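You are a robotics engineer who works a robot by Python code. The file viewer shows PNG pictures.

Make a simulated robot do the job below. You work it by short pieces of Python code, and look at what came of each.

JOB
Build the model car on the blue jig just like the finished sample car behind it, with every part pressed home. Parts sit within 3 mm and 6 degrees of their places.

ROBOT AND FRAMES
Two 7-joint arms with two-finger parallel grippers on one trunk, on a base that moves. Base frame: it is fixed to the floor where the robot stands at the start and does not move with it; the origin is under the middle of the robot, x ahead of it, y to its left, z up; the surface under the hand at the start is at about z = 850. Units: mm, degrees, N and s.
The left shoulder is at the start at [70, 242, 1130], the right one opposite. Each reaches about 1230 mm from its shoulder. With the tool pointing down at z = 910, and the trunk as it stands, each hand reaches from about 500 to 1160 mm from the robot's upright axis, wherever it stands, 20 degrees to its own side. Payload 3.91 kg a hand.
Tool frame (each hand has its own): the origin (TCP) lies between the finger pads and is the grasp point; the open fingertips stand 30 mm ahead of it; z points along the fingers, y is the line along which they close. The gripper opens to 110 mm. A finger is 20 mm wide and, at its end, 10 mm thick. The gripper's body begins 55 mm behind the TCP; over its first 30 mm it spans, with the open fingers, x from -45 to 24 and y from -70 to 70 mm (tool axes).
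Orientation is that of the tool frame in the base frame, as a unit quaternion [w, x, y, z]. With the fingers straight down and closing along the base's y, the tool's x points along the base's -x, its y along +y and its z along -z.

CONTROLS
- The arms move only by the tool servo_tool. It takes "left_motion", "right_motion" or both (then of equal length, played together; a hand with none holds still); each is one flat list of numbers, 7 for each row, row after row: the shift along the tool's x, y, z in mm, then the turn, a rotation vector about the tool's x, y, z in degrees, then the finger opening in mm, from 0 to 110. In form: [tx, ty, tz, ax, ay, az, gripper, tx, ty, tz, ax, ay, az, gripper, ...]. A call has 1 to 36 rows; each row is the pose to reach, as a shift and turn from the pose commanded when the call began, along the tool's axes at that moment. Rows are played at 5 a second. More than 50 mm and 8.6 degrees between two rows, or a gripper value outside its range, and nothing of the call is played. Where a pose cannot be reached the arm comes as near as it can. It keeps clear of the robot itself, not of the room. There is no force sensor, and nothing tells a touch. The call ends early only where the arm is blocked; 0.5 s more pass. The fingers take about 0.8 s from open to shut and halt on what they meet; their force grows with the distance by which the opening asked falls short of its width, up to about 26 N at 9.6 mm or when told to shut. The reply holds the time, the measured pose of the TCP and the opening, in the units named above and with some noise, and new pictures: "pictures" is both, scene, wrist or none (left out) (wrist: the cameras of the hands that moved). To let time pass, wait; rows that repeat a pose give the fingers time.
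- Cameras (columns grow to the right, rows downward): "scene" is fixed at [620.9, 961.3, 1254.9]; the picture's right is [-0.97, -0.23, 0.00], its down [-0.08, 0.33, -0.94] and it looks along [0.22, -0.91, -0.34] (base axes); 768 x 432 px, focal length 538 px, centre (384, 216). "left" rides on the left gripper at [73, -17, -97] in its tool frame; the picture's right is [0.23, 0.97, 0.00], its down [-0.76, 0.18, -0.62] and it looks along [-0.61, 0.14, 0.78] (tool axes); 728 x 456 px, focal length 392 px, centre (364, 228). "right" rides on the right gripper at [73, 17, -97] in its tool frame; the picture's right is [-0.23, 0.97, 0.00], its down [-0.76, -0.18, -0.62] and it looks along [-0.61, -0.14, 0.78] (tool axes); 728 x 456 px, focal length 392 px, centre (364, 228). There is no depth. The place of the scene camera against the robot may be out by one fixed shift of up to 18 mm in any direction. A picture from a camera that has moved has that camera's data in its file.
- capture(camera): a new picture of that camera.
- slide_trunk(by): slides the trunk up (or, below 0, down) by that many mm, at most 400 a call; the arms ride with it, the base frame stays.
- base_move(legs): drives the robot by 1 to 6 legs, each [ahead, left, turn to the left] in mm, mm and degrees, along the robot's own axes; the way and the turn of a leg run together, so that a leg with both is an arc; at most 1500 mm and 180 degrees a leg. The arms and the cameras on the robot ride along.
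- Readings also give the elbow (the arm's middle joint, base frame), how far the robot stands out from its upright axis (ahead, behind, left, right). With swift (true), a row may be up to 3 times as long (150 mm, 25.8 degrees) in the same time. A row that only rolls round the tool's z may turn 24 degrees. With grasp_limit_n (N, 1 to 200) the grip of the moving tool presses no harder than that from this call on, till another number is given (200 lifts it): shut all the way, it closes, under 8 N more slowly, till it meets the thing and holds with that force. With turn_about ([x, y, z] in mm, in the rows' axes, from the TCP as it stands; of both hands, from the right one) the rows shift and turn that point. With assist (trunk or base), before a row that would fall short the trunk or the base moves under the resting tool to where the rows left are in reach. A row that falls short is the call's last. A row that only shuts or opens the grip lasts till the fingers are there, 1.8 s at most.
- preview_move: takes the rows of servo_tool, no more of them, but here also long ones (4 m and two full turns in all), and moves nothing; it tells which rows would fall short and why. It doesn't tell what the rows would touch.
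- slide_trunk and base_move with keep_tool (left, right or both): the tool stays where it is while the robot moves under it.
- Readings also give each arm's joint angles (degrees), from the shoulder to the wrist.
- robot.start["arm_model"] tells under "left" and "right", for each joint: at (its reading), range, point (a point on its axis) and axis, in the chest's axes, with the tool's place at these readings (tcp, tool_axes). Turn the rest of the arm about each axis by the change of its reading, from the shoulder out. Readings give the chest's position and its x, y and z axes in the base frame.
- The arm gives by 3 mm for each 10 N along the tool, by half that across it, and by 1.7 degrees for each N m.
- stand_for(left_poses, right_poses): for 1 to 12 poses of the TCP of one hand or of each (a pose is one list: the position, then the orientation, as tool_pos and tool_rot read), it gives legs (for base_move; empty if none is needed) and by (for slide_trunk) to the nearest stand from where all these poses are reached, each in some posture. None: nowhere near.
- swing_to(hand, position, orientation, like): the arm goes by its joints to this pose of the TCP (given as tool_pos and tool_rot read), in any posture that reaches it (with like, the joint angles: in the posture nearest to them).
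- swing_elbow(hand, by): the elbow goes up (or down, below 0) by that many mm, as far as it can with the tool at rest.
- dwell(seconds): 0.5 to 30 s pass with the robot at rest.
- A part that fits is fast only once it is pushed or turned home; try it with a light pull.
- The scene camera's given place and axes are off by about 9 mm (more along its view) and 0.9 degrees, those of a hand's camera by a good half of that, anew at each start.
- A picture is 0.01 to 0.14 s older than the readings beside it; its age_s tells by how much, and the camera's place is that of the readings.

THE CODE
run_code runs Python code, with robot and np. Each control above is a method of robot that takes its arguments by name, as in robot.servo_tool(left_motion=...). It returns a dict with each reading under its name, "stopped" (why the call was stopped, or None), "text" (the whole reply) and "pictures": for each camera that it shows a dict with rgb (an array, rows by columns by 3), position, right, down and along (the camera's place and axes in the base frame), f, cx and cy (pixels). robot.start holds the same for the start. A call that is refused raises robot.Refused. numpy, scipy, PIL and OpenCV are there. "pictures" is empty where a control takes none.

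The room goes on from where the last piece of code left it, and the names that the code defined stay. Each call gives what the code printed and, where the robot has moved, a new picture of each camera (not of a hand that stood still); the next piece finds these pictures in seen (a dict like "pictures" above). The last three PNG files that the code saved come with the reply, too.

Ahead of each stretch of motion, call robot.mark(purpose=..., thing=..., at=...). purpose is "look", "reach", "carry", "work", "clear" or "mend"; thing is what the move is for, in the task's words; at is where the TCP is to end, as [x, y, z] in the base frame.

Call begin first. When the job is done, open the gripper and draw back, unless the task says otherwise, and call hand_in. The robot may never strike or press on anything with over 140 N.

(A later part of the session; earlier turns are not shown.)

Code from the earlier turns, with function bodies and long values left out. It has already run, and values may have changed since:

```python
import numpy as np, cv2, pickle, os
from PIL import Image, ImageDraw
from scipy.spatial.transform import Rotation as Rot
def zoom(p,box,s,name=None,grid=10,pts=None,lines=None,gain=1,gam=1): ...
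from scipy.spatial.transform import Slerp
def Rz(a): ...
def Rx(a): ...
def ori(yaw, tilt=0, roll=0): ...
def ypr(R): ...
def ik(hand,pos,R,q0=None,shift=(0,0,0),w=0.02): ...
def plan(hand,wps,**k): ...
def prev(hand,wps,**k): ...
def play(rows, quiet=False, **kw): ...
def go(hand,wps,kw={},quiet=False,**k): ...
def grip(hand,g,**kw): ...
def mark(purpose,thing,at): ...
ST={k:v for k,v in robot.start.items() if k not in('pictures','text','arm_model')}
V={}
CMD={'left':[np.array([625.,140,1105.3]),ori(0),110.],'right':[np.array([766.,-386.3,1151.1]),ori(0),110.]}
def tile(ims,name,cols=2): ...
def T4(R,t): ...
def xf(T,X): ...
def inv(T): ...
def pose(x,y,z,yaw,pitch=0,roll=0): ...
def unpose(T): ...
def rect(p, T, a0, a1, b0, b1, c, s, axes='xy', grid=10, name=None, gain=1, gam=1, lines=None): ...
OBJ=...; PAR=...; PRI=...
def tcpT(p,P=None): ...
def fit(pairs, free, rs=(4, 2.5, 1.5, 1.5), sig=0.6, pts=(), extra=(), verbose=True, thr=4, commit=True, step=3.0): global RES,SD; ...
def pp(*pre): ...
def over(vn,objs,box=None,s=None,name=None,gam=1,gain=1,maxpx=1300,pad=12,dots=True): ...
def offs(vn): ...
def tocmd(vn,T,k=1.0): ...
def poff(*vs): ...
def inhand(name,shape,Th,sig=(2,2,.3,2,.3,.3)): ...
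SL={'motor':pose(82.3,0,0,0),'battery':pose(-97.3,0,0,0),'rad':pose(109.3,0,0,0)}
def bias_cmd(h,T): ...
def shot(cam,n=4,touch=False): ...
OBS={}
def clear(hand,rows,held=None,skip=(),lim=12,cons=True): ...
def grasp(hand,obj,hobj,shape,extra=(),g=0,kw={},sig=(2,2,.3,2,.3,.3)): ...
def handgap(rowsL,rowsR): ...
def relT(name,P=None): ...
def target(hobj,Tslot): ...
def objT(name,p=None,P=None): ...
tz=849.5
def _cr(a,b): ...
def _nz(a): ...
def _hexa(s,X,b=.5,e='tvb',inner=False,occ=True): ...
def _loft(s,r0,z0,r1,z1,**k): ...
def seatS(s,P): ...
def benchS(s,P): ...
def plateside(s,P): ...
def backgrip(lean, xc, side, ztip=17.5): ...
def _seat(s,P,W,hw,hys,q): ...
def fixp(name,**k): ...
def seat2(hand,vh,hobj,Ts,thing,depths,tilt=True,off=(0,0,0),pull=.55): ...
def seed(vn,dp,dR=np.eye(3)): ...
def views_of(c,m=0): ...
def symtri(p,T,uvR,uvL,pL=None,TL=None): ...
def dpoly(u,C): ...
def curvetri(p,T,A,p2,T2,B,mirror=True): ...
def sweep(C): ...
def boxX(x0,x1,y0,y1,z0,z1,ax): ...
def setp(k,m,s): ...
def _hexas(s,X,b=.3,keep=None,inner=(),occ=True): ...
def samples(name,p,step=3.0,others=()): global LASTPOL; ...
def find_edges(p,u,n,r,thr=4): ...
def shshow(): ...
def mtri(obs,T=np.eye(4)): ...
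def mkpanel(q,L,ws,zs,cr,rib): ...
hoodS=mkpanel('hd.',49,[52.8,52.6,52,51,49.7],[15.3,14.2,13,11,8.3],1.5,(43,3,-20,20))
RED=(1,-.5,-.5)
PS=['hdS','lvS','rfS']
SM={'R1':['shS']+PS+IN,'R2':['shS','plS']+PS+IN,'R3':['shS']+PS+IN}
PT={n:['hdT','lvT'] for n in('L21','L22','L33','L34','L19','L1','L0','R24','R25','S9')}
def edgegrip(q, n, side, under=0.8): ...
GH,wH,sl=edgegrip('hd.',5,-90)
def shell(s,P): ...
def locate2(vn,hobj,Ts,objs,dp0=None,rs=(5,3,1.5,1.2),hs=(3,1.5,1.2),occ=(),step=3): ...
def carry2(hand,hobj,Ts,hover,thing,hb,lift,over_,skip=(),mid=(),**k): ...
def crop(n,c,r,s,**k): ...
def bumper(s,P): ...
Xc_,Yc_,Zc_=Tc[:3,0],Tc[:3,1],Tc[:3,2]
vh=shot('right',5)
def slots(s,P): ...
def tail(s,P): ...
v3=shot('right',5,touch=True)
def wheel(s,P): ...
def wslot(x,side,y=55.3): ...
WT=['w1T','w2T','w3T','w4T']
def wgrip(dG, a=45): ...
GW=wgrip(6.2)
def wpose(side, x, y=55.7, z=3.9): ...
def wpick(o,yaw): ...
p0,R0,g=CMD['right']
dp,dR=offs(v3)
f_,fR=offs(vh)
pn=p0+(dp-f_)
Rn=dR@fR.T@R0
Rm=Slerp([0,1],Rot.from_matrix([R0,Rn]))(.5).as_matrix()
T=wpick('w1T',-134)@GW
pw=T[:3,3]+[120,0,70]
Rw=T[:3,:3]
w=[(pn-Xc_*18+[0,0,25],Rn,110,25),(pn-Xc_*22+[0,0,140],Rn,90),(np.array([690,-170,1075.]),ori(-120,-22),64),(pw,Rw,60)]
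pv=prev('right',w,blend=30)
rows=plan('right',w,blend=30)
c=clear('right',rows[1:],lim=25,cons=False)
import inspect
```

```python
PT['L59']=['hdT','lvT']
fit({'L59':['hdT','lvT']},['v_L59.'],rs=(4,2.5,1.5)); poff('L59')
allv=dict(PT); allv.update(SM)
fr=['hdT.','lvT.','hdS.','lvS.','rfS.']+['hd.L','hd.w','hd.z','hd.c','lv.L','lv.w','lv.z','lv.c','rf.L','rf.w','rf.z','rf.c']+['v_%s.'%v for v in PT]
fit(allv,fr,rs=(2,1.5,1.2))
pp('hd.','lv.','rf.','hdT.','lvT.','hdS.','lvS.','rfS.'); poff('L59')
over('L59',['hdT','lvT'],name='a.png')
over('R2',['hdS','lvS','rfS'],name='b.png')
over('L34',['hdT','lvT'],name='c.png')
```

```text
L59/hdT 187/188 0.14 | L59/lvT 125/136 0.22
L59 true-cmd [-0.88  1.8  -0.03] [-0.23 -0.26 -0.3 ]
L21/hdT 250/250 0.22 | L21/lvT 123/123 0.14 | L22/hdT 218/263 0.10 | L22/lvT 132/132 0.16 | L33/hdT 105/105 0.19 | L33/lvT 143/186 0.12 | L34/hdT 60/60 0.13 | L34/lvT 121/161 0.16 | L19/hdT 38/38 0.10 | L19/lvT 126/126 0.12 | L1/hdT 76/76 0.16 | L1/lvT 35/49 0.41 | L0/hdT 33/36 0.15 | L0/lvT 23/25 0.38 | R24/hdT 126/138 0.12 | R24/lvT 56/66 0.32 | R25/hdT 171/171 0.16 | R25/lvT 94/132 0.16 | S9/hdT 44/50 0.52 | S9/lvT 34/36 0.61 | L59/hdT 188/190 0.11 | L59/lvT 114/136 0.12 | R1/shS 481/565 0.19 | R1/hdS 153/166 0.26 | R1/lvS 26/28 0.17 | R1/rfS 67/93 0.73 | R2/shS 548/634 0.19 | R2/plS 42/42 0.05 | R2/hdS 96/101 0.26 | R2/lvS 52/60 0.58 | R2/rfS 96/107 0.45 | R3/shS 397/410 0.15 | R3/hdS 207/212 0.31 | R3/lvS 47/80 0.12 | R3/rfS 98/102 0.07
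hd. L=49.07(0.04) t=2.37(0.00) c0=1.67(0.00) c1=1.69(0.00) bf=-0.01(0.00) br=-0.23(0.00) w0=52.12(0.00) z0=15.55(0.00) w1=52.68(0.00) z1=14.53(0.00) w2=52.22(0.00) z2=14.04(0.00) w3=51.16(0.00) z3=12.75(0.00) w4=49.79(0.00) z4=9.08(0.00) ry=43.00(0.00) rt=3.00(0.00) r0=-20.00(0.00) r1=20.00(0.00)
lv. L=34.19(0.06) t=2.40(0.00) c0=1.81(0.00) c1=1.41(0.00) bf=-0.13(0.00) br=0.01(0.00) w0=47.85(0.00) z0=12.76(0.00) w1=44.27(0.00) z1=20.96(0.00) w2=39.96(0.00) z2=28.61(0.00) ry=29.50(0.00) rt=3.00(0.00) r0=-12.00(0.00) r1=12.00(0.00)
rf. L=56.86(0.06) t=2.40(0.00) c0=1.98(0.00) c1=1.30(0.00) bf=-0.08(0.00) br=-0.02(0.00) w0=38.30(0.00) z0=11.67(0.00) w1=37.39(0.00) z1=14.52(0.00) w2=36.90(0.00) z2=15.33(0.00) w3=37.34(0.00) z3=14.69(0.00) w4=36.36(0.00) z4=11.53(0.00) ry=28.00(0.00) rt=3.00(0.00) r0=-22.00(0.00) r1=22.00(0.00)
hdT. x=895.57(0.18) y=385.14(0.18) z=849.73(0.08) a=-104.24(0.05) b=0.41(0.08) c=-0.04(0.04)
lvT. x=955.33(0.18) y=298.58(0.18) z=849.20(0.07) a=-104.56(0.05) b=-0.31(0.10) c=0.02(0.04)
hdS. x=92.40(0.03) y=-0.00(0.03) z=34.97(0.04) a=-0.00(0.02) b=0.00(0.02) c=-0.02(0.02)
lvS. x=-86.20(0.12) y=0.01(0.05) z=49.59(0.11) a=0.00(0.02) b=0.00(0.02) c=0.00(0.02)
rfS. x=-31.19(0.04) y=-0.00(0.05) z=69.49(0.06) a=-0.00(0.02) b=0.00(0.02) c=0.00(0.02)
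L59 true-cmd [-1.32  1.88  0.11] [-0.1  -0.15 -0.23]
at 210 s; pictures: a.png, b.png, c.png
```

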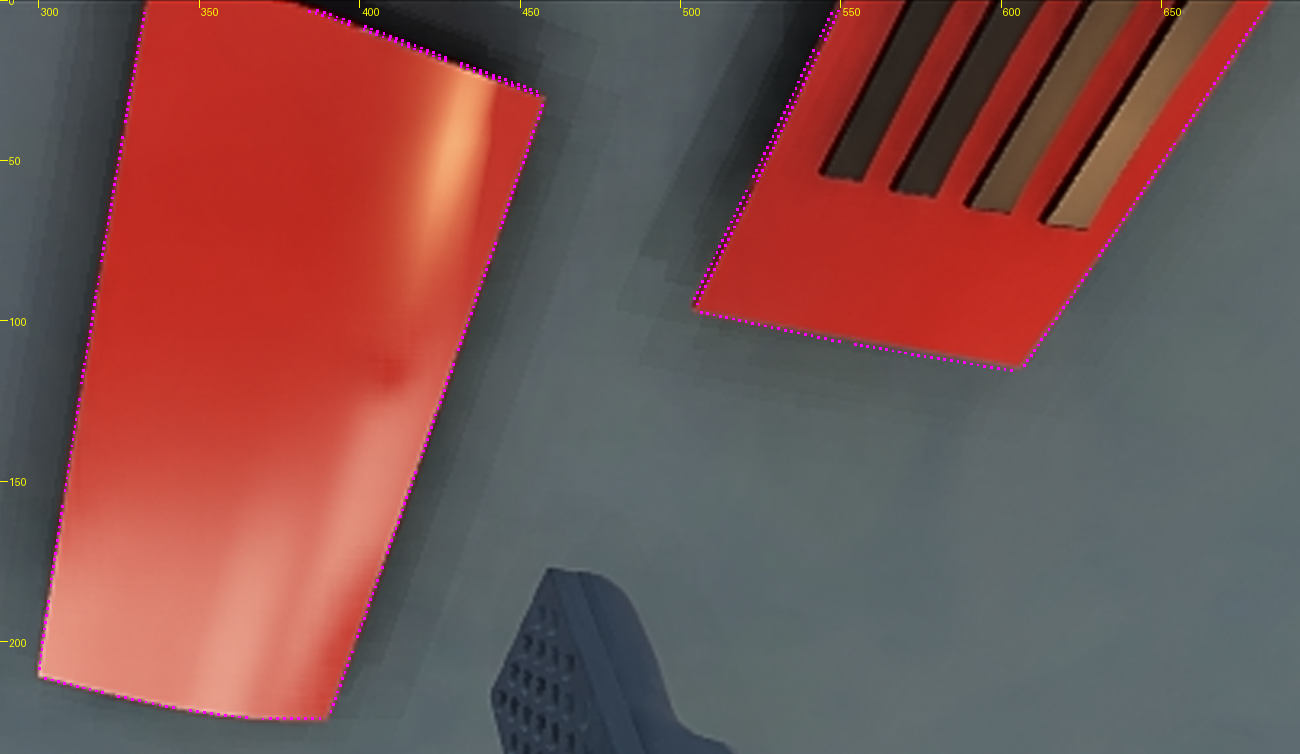

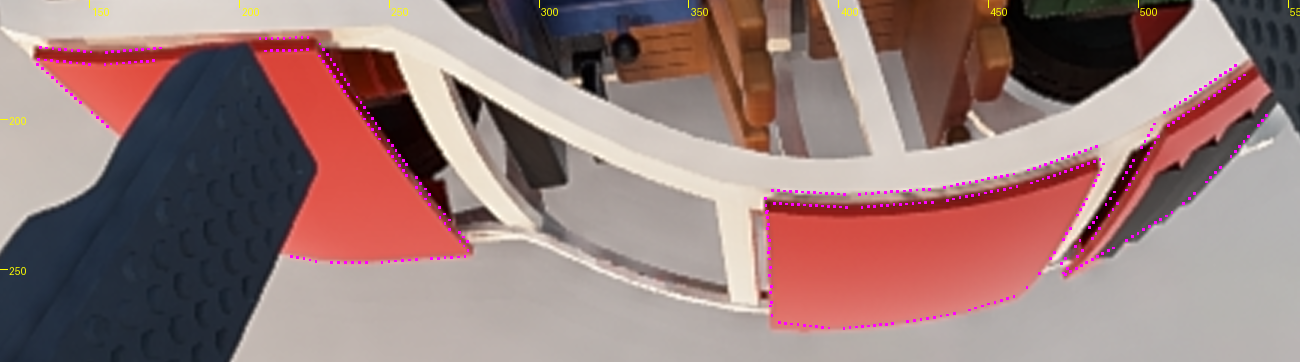

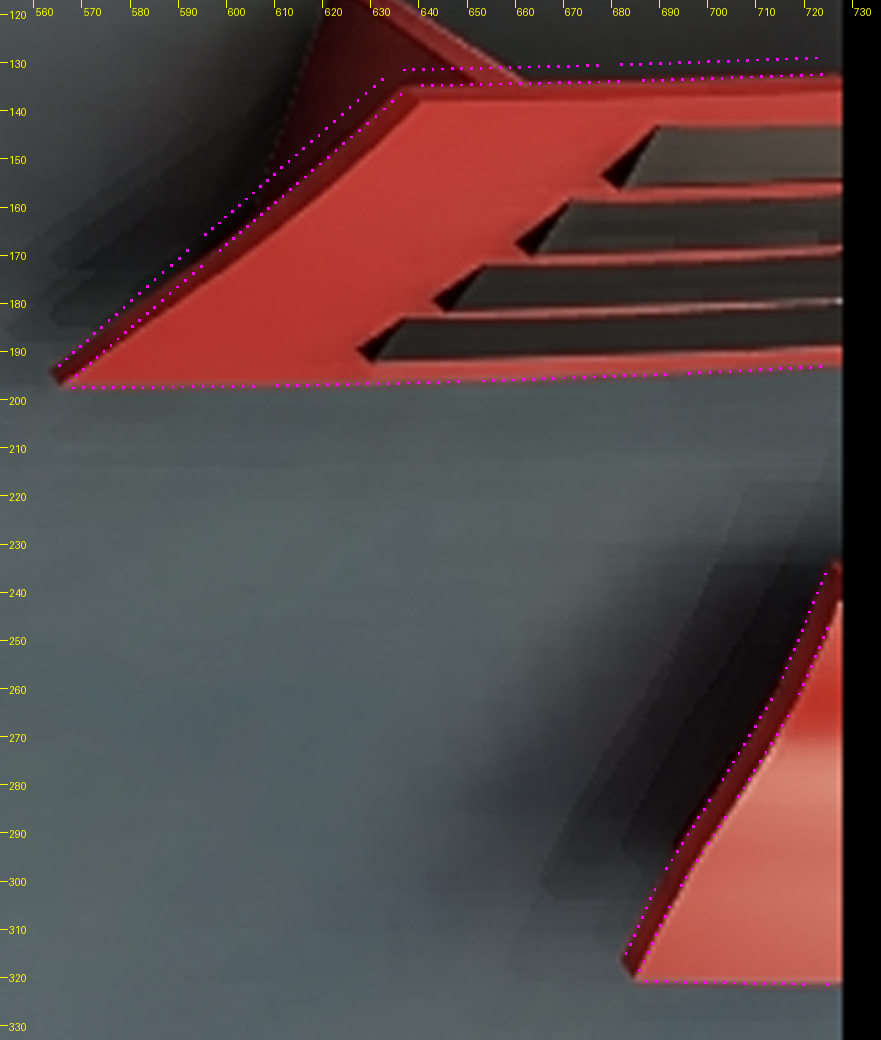

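```python
PAR['lv.z2']+=2.0; PAR['lv.z1']+=1.0
PRI['lv.z2']=(30.5,1.5); PRI['lv.z1']=(21.8,1.5); PRI['lv.z0']=(12.7,1.5); PRI['lv.t']=(2.5,.2)
PAR['lvS.z']-=1; 
shp=[k for k in PAR if k[:3] in('hd.','lv.','rf.') and k[3] in 'Lwzc']
fr=['hdT.','lvT.','hdS.','lvS.','rfS.']+shp+['v_%s.'%v for v in PT]
fit(allv,fr,rs=(1.5,1.5,1.2,1.2))
pp('hd.','lv.','rf.','hdT.','lvT.','hdS.','lvS.','rfS.'); poff('L59')
over('L33',['lvT'],name='a.png')
over('R2',['lvS','rfS'],name='b.png')
over('L34',['lvT'],name='c.png')
```

```text
L21/hdT 250/251 0.20 | L21/lvT 122/122 0.13 | L22/hdT 211/263 0.11 | L22/lvT 130/130 0.12 | L33/hdT 105/105 0.16 | L33/lvT 180/186 0.13 | L34/hdT 60/60 0.13 | L34/lvT 157/161 0.17 | L19/hdT 38/38 0.11 | L19/lvT 126/126 0.09 | L1/hdT 76/76 0.17 | L1/lvT 51/52 0.23 | L0/hdT 30/35 0.12 | L0/lvT 19/27 0.28 | R24/hdT 125/138 0.14 | R24/lvT 63/66 0.31 | R25/hdT 169/169 0.15 | R25/lvT 132/132 0.18 | S9/hdT 44/50 0.52 | S9/lvT 34/38 0.52 | L59/hdT 186/190 0.10 | L59/lvT 87/136 0.08 | R1/shS 487/577 0.19 | R1/hdS 150/166 0.26 | R1/lvS 32/41 0.19 | R1/rfS 73/92 0.49 | R2/shS 551/644 0.19 | R2/plS 42/42 0.05 | R2/hdS 95/100 0.21 | R2/lvS 28/62 0.73 | R2/rfS 85/103 0.56 | R3/shS 398/418 0.15 | R3/hdS 205/210 0.23 | R3/lvS 47/81 0.17 | R3/rfS 100/103 0.07
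hd. L=48.94(0.04) t=2.37(0.00) c0=1.68(0.10) c1=1.52(0.11) bf=-0.01(0.00) br=-0.23(0.00) w0=52.09(0.08) z0=15.79(0.19) w1=52.60(0.07) z1=14.58(0.20) w2=52.16(0.06) z2=14.12(0.19) w3=51.10(0.05) z3=12.78(0.20) w4=49.79(0.07) z4=9.14(0.20) ry=43.00(0.00) rt=3.00(0.00) r0=-20.00(0.00) r1=20.00(0.00)
lv. L=33.93(0.09) t=2.40(0.00) c0=1.79(0.11) c1=1.72(0.10) bf=-0.13(0.00) br=0.01(0.00) w0=48.03(0.09) z0=12.08(0.20) w1=43.32(0.08) z1=21.58(0.20) w2=38.95(0.09) z2=29.50(0.20) ry=29.50(0.00) rt=3.00(0.00) r0=-12.00(0.00) r1=12.00(0.00)
rf. L=56.78(0.22) t=2.40(0.00) c0=1.94(0.19) c1=1.46(0.28) bf=-0.08(0.00) br=-0.02(0.00) w0=38.21(0.25) z0=10.75(0.67) w1=36.86(0.42) z1=13.72(0.66) w2=36.33(0.39) z2=14.33(0.66) w3=36.57(0.35) z3=13.99(0.67) w4=35.95(0.42) z4=10.02(0.66) ry=28.00(0.00) rt=3.00(0.00) r0=-22.00(0.00) r1=22.00(0.00)
hdT. x=895.71(0.19) y=385.11(0.20) z=849.52(0.10) a=-104.20(0.06) b=0.22(0.13) c=-0.06(0.04)
lvT. x=955.58(0.19) y=298.84(0.21) z=849.49(0.10) a=-104.52(0.05) b=-0.43(0.23) c=-0.03(0.04)
hdS. x=92.32(0.03) y=-0.02(0.04) z=34.85(0.19) a=-0.00(0.02) b=-0.00(0.02) c=-0.02(0.02)
lvS. x=-84.50(0.15) y=0.01(0.05) z=50.50(0.23) a=0.00(0.02) b=-0.00(0.02) c=0.00(0.02)
rfS. x=-31.41(0.11) y=0.02(0.05) z=70.20(0.64) a=0.00(0.02) b=0.00(0.02) c=0.00(0.02)
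L59 true-cmd [-1.14  1.78 -0.41] [ 0.02 -0.06 -0.17]
at 210 s; pictures: a.png, b.png, c.png
```

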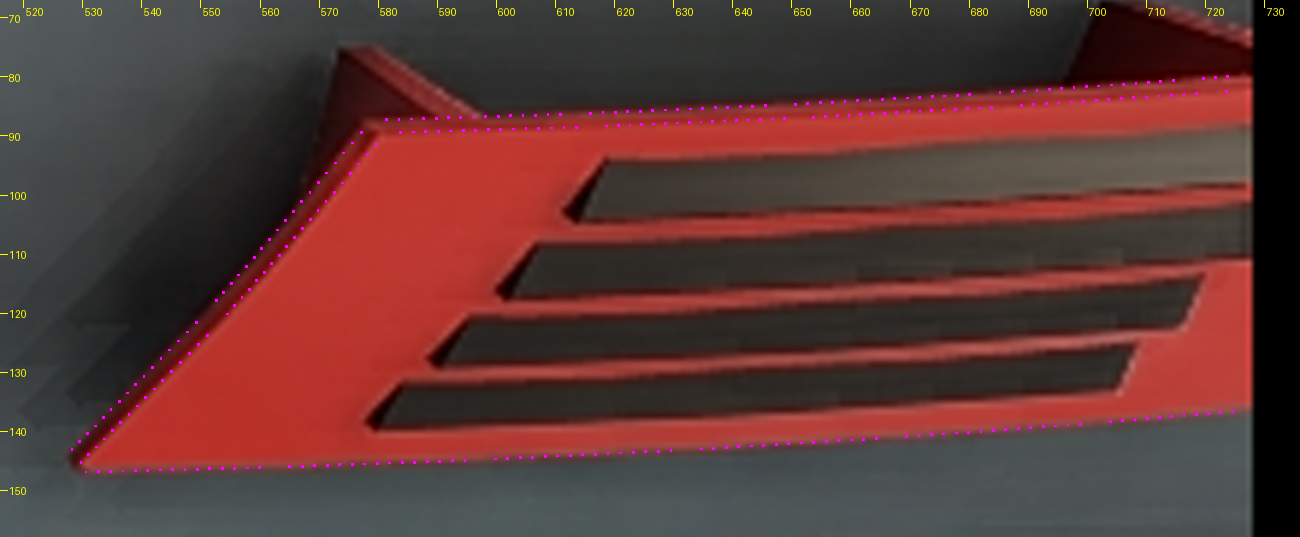

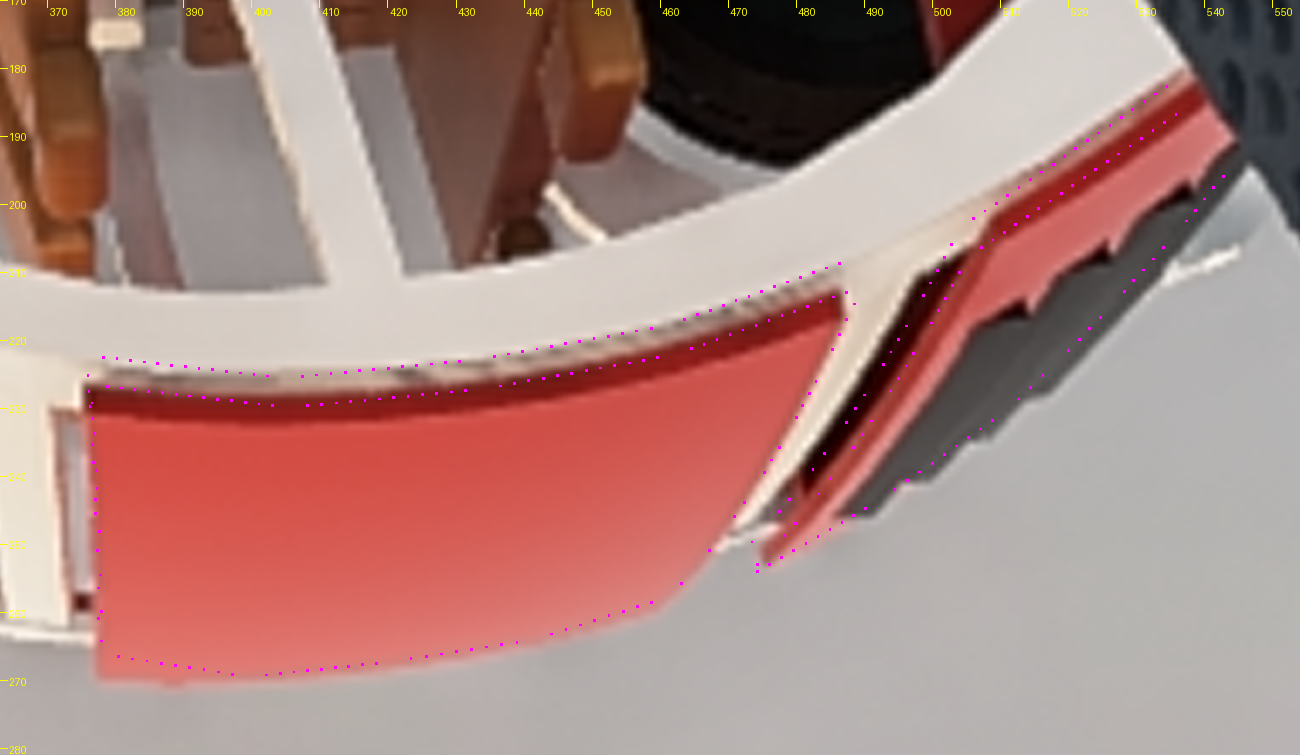

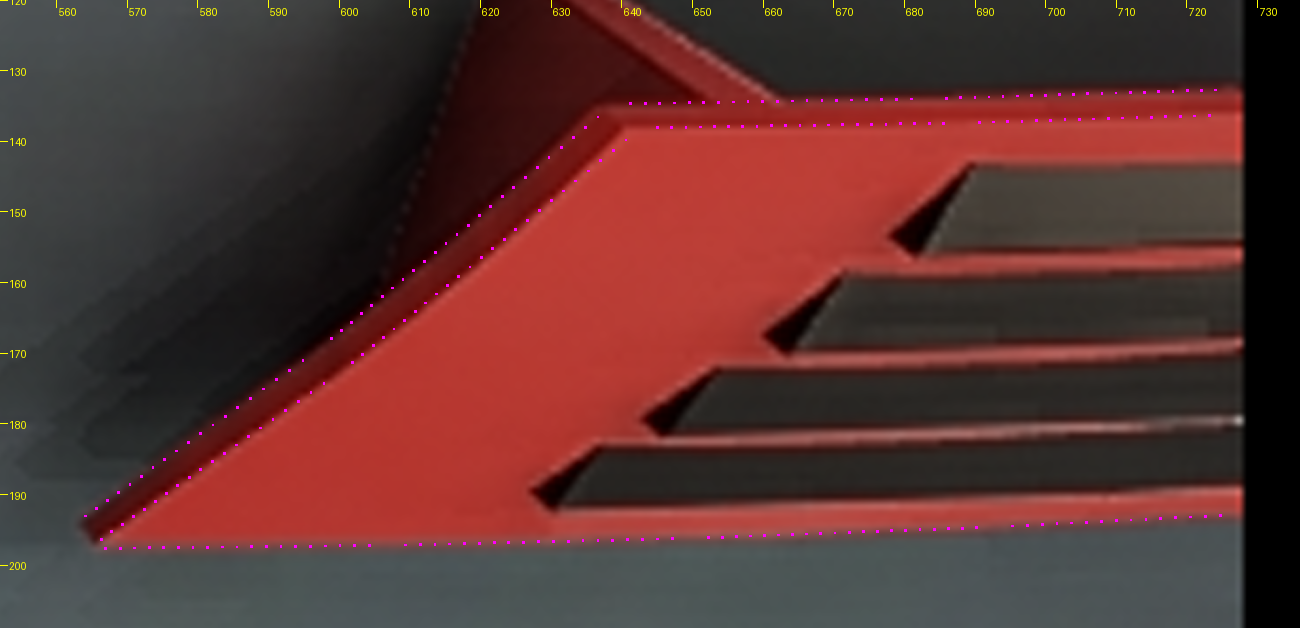

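```python
Tc=objT('car')
c=xf(Tc,np.array([92,0,45.]))
print(views_of(c))
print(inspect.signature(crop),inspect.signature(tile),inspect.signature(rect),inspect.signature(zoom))
print(views_of(xf(objT('sam'),np.array([-85,0,70.]))))
print(views_of(xf(objT('hdT'),np.array([0,0,5.]))))
```

```text
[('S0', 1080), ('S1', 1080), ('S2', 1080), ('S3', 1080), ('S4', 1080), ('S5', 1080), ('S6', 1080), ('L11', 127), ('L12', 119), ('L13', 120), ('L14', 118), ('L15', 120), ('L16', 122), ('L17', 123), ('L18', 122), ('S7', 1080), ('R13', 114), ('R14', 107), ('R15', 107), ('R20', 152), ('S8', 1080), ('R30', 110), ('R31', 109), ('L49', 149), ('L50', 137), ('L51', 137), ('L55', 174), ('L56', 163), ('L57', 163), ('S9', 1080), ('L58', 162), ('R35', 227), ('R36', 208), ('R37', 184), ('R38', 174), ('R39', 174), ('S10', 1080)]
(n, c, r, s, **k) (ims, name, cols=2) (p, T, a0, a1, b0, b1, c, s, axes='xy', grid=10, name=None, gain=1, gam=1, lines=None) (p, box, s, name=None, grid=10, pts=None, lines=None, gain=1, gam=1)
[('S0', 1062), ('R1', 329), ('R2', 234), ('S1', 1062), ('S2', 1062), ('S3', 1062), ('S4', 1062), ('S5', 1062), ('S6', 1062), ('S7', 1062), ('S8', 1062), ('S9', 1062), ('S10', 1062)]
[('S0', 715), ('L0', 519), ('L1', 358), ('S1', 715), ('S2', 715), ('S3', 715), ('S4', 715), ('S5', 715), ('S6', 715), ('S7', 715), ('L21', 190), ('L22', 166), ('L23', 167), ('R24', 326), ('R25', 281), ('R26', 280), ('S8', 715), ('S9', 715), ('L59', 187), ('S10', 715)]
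at 210 s; pictures: none, as the robot has not moved
```

```python
for n,nm in (('L58','a.png'),('R39','b.png')):
    Image.fromarray(V[n]['rgb'].astype(np.uint8)).resize((1456,912),Image.LANCZOS).save(nm)
over('R25',['hdT','lvT'],name='c.png',gam=.7,pad=30)
```

```text
at 210 s; pictures: a.png, b.png, c.png
```

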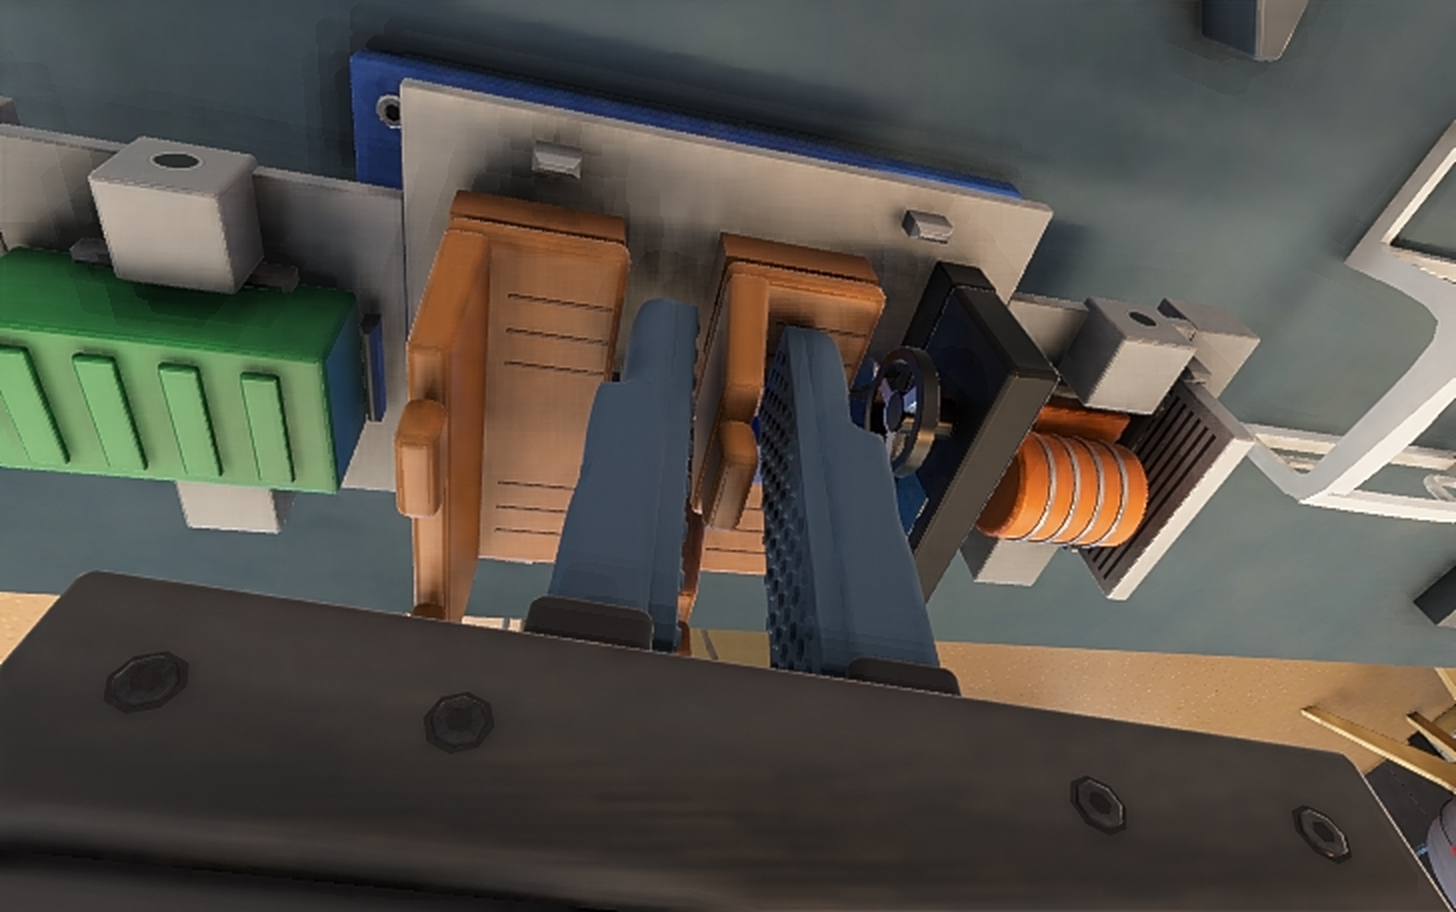

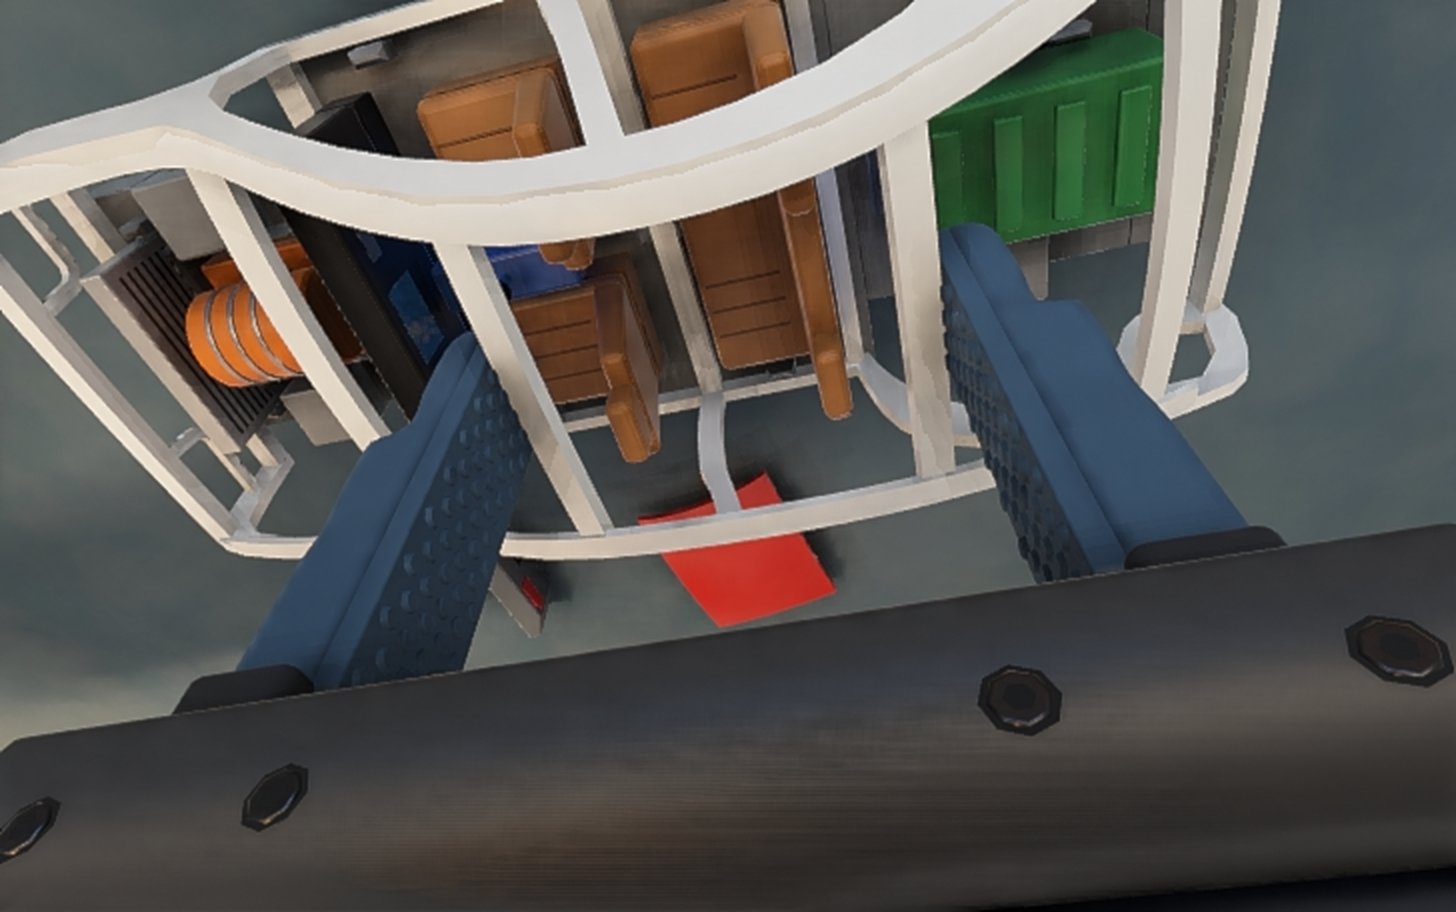

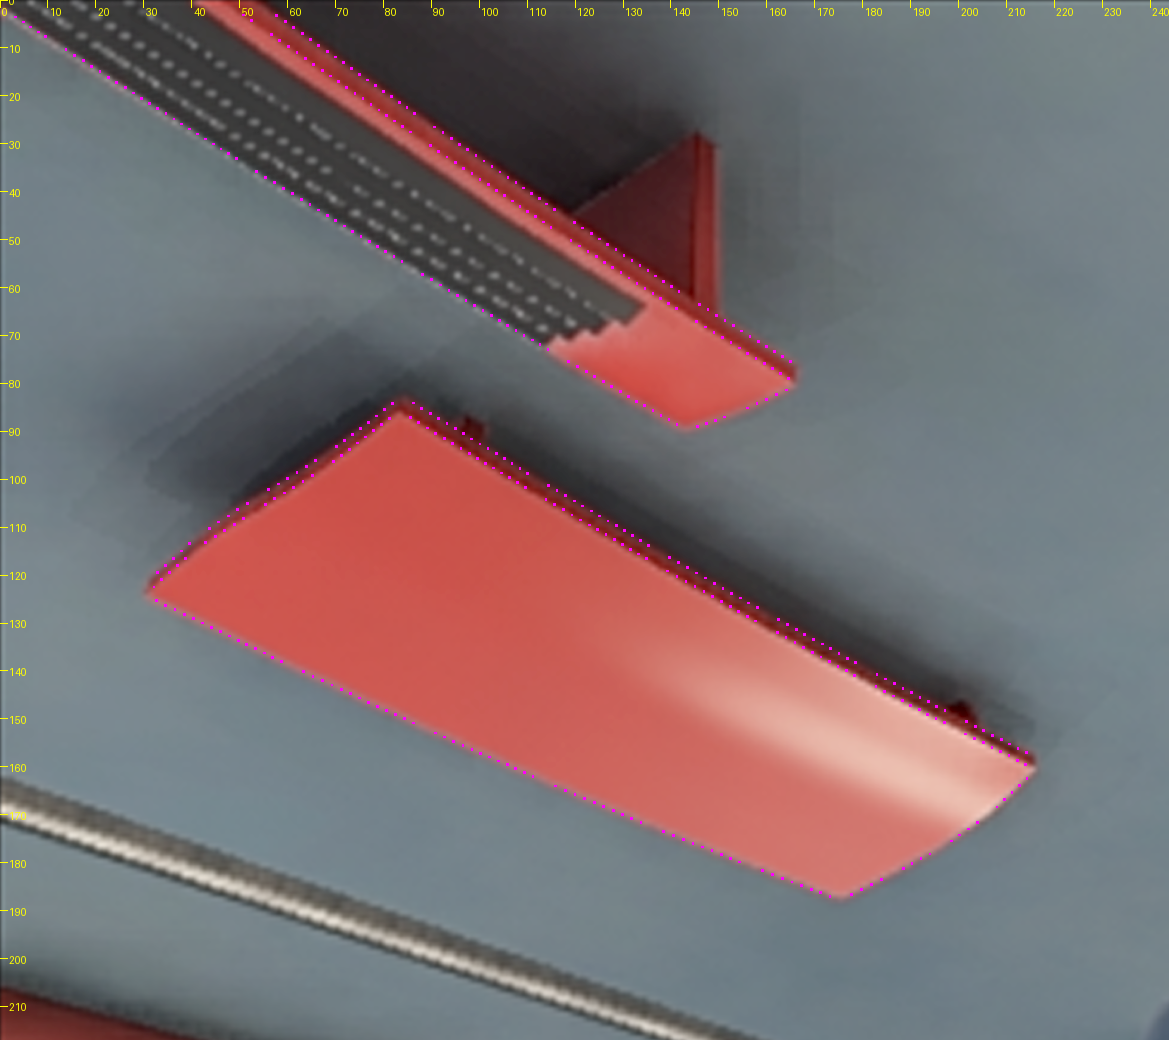

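```python
print(type(GH), np.round(GH[0] if isinstance(GH,tuple) else GH,2))
GH,wH,slH=edgegrip('hd.',5,-90,under=1.4); print(wH,slH)
SL['hd']=pose(92.35,0,34.85,0)
Tt=SL['hd']@GH
for sy in(-1,1):
    for th in (0,10):
        print(sy,th,np.round(xf(Tt,np.array([0,sy*(wH/2+th),30.])),2))
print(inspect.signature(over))
for k in ('raC','moC','daC'): pp(k+'.')
print([ (k,round(v,1)) for k,v in PAR.items() if k[:3] in ('ra.','mo.')])
print([ (k,round(v,1)) for k,v in PAR.items() if k[:3] in ('sh.',)])
T=objT('hdT')@GH; p,R=tocmd('L59',T); print(np.round(p,2),np.round(ypr(R),2), CMD['left'][0], ypr(CMD['left'][1]), CMD['left'][2])
print(OBS['car'] if not callable(OBS['car']) else '')
```

```text
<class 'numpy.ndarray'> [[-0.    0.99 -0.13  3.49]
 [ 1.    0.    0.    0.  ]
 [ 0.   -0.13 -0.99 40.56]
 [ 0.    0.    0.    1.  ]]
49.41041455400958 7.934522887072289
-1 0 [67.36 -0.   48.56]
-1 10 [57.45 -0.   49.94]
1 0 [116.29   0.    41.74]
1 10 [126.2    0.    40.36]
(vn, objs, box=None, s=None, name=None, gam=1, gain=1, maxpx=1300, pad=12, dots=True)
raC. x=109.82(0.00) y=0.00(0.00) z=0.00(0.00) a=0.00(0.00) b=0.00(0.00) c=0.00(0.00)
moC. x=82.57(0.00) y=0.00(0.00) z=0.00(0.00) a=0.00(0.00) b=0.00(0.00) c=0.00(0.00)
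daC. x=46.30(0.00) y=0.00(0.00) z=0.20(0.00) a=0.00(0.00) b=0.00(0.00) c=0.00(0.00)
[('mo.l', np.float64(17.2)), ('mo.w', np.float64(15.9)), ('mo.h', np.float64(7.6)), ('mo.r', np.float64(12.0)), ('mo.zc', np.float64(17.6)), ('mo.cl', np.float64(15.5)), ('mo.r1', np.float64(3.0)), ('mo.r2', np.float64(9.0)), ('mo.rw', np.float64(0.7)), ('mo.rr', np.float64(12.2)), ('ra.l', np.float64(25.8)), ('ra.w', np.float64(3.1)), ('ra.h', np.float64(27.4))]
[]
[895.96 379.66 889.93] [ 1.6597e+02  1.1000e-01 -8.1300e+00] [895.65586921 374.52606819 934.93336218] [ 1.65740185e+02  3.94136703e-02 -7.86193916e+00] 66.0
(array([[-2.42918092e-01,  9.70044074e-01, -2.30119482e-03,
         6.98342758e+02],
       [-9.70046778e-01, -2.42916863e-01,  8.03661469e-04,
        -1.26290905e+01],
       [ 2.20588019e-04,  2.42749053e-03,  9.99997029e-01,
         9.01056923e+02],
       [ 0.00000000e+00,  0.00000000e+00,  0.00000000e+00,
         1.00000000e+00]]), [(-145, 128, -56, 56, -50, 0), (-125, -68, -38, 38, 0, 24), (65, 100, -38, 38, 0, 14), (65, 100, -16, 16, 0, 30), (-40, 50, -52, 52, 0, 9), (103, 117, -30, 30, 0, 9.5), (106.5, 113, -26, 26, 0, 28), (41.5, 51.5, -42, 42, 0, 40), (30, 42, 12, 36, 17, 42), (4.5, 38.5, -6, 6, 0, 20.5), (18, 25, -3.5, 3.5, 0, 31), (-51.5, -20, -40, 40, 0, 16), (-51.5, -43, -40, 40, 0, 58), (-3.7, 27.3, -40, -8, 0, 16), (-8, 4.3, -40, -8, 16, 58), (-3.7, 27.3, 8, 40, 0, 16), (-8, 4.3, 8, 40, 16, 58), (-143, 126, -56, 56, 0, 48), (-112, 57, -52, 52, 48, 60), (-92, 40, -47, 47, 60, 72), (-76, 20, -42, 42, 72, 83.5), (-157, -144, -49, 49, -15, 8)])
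at 210 s; pictures: none, as the robot has not moved
```

```python
GH,wH,slH=edgegrip('hd.',5,-90,under=1.2)
T=objT('hdT')@GH; p,R=tocmd('L59',T)
mark('reach','hood',p)
go('left',[(p-R[:,2]*12,R,58,30),(p,R,57,10)],blend=5)
v0=shot('left',4); fit({v0:['hdT','lvT']},['v_'+v0+'.'],rs=(3,2,1.2)); poff(v0)
Th=inv(tcpT(V[v0]))@objT('hdT'); print('err',np.round(unpose(inv(GH)@inv(Th)),2))
over(v0,['hdT','lvT'],name='a.png',box=(100,0,728,400))
```

```text
left at [894.1 381.5 891.3] ypr [166.19   0.17  -8.07] w 57.6 | meas-cmd [-1.85  1.87  1.18] [-0.04  0.07  0.22] q [85.9, 58.6, -89.9, 103.9, -99.9, 91.3, 31.5]
L60/hdT 263/278 0.18 | L60/lvT 147/169 0.15
L60 true-cmd [-1.04  1.03  0.26] [-0.02  0.06  0.09]
err [ 0.28  0.6  -0.76 -0.24 -0.14 -0.07]
at 212 s; pictures: scene, left, a.png
```

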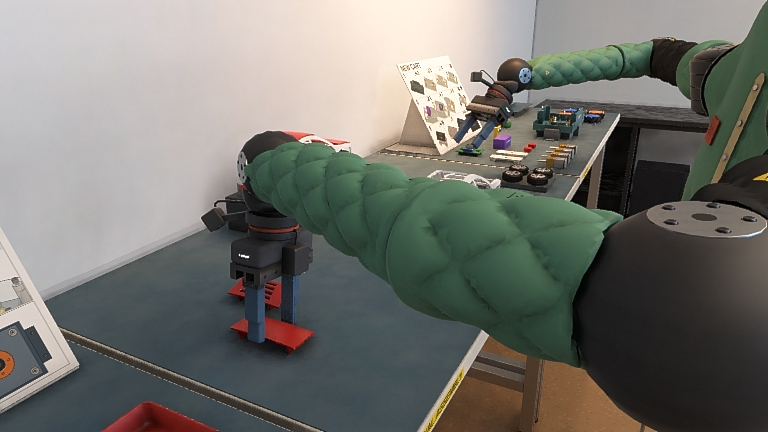

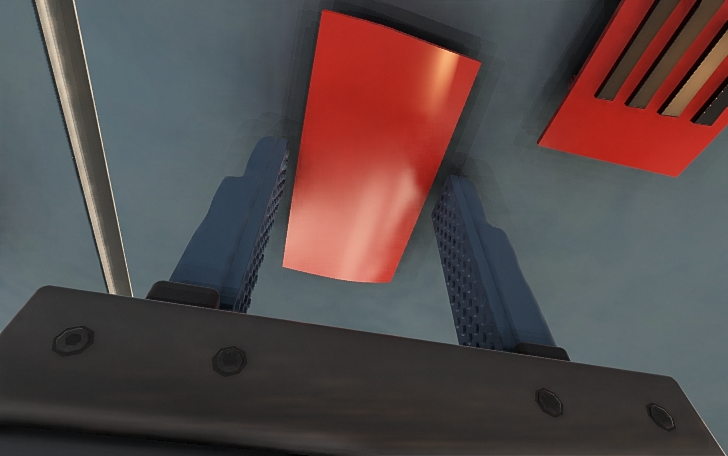

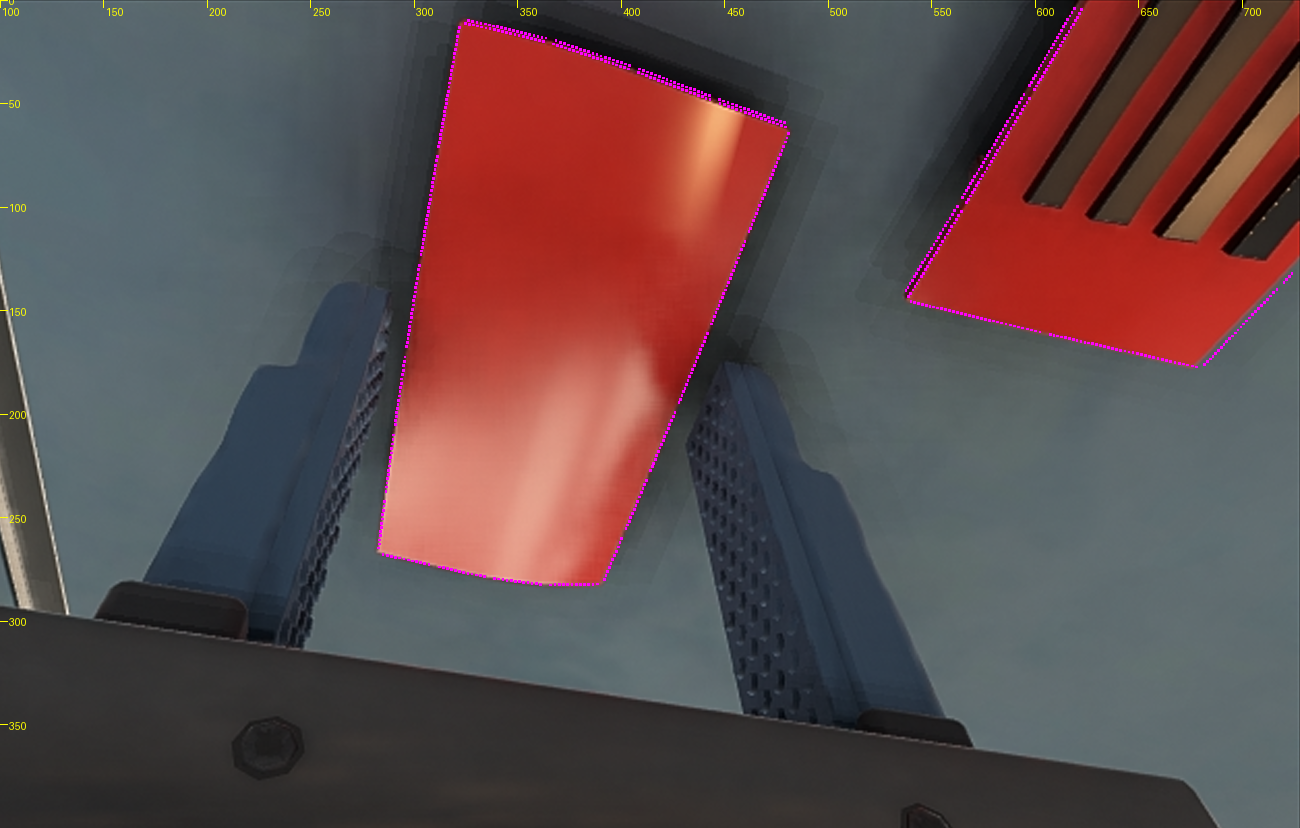

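```python
p2,R2_=tocmd(v0,objT('hdT')@GH); print(np.round(p2-p,2))
R=CMD['left'][1]
play({'left':[(p2,R,53.5)]})
v0,v1=grasp('left','hdT','hdH',hoodS,['lvT'],sig=(.3,2,.3,.3,.3,.3),kw={'grasp_limit_n':200}) if False else (None,None)
v0=shot('left',4); fit({v0:['hdT','lvT']},['v_'+v0+'.'],rs=(3,2,1.2)); poff(v0)
Th=inv(tcpT(V[v0]))@objT('hdT'); print('err',np.round(unpose(inv(GH)@inv(Th)),2))
```

```text
[-0.1   0.75 -0.67]
left at [894.4 381.9 888.7] ypr [ 1.6618e+02 -3.0000e-02 -8.3200e+00] w 53.6 | meas-cmd [-1.45  1.52 -0.76] [ 0.16 -0.19  0.21] q [85.9, 58.7, -90.0, 104.2, -100.4, 91.2, 31.8]
L61/hdT 269/280 0.16 | L61/lvT 149/168 0.15
L61 true-cmd [-1.49  0.35 -0.55] [ 0.05 -0.16  0.06]
err [-0.27  0.88  0.7  -0.24  0.05  0.05]
at 213 s; pictures: scene, left
```

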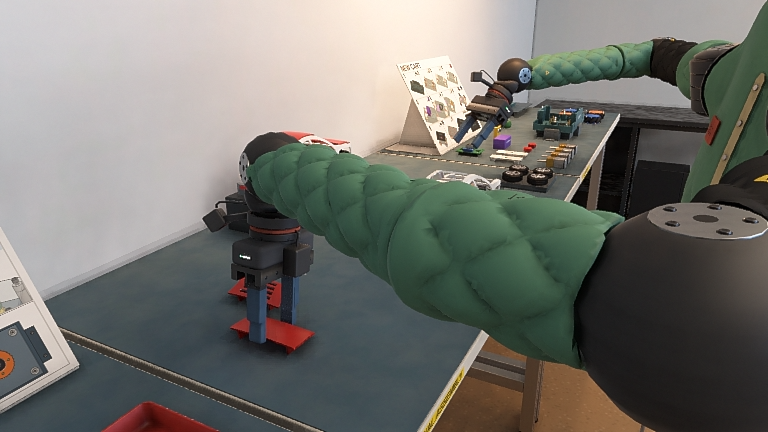

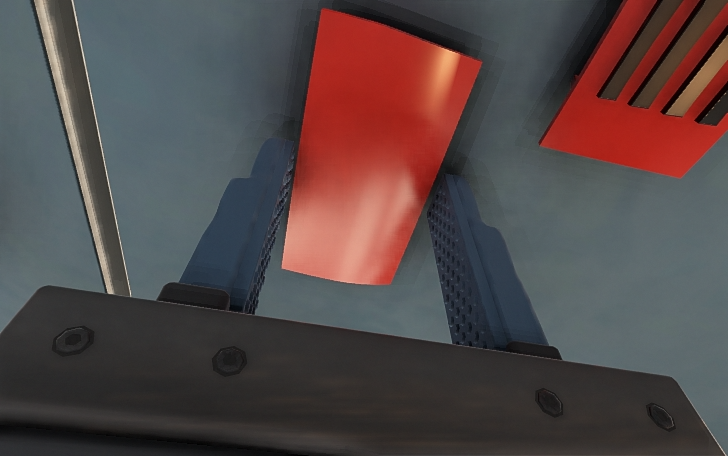

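```python
grip('left',0,grasp_limit_n=20); v=shot('left',4)
Th=inv(tcpT(V[v0]))@objT('hdT'); Th[1,3]-=0 
print('before',np.round(unpose(Th),2))
# centred between the pads
c=xf(Th,np.array([0,0,14.])); c0=xf(inv(GH),np.array([0,0,14.])); Th[1,3]+=c0[1]-c[1]
inhand('hdH',hoodS,Th,(.5,.7,.5,.5,1,.5)); OBJ['hdH']['pol']=RED; OBJ['hdH']['fat']=0
fit({v:['hdH']},['hdH.'],rs=(3,2,1.2)); pp('hdH.')
print('err',np.round(unpose(inv(GH)@inv(relT('hdH'))),2))
over(v,['hdH'],name='a.png',pad=30)
```

```text
left at [894.8 382.1 888.5] ypr [ 1.6606e+02  1.0000e-02 -8.5500e+00] w 49.0 | meas-cmd [-1.05  1.72 -0.96] [ 0.38 -0.21  0.1 ] q [85.9, 58.6, -90.1, 104.0, -100.4, 91.3, 31.7]
before [  0.23   1.1   39.63  90.23   7.99 179.95]
L62/hdH 216/244 0.11
hdH. x=0.24(0.05) y=1.98(0.05) z=39.38(0.09) a=90.23(0.04) b=8.70(0.24) c=179.90(0.09)
err [-0.32  0.49  0.93 -0.25  0.1   0.76]
at 213 s; pictures: scene, left, a.png
```

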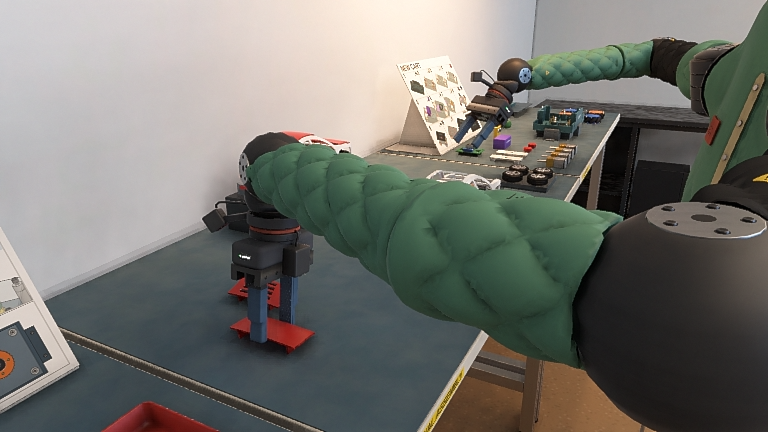

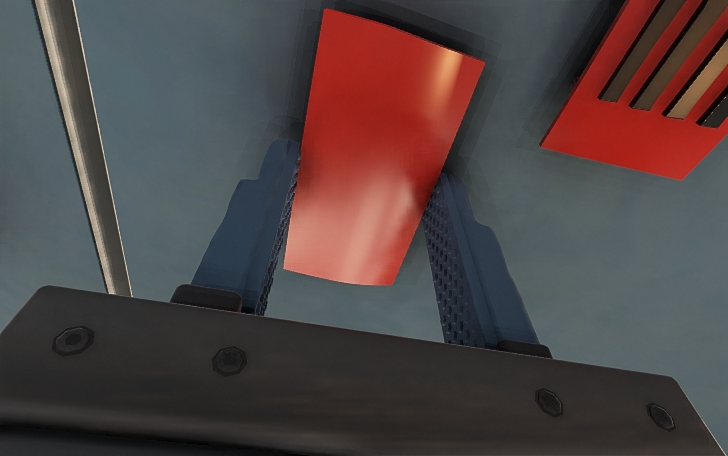

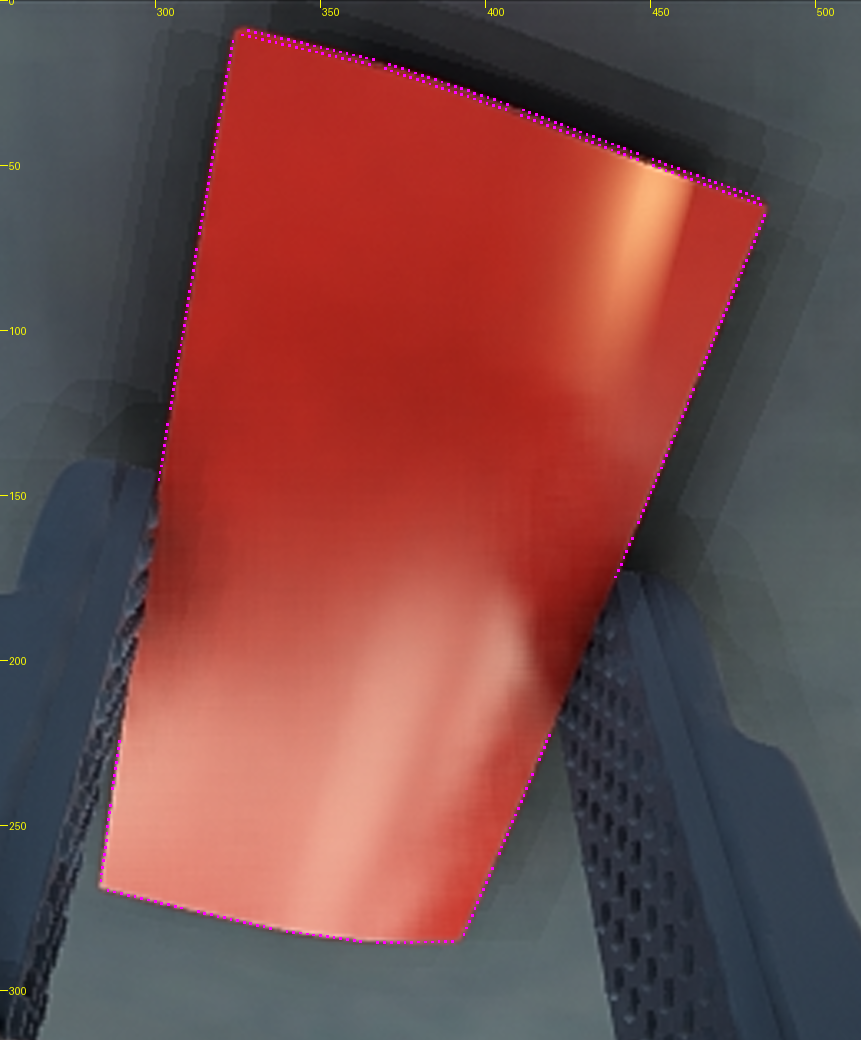

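```python
fixp('hdH',b=(8.15,.2),y=(2.0,.3),z=(39.55,.2),x=(.24,.3),a=(90.23,.2),c=(179.93,.2))
fit({v:['hdH']},['hdH.'],rs=(1.5,1.2)); pp('hdH.')
for k in 'xyzabc': PRI['hdH.'+k]=(PAR['hdH.'+k],{'x':.5,'y':.2,'z':.3,'a':.3,'b':.3,'c':2}[k])
OBS['louvre']=(objT('lvT'),[(-17,17,-48,48,0,32)])
HB=(-25,25,-53,53,0,18)
Tt=target('hdH',SL['hd']); pT,RT=bias_cmd('left',Tt)
p0=CMD['left'][0]
mid=[(np.array([800,235,1030.]),CMD['left'][1],0),(np.array([700,20,1045.]),RT,0)]
vh=carry2('left','hdH',SL['hd'],18,'hood',HB,[-2,2,45],62,mid=mid)
```

```text
L62/hdH 213/243 0.11
hdH. x=0.26(0.04) y=1.93(0.04) z=39.36(0.07) a=90.24(0.04) b=8.36(0.15) c=179.95(0.07)
to [ 676.3 -106.5  975.4] [166.2  -0.2  -8.3]
(18, 'every row is in reach')
clearance (17 rows): {('fingers', 'car'): (7.4, 16), ('held', 'car'): (4.8, 16)}
hand gap 195.5
left at [ 675.  -105.8  992.6] ypr [ 1.6594e+02 -1.1000e-01 -8.4500e+00] w 49.0 | meas-cmd [-1.32  0.69 -0.85] [ 0.12  0.08 -0.24] q [96.5, 17.4, -90.1, 118.4, -84.6, 96.9, 86.9]
at 217 s; pictures: scene, left
```

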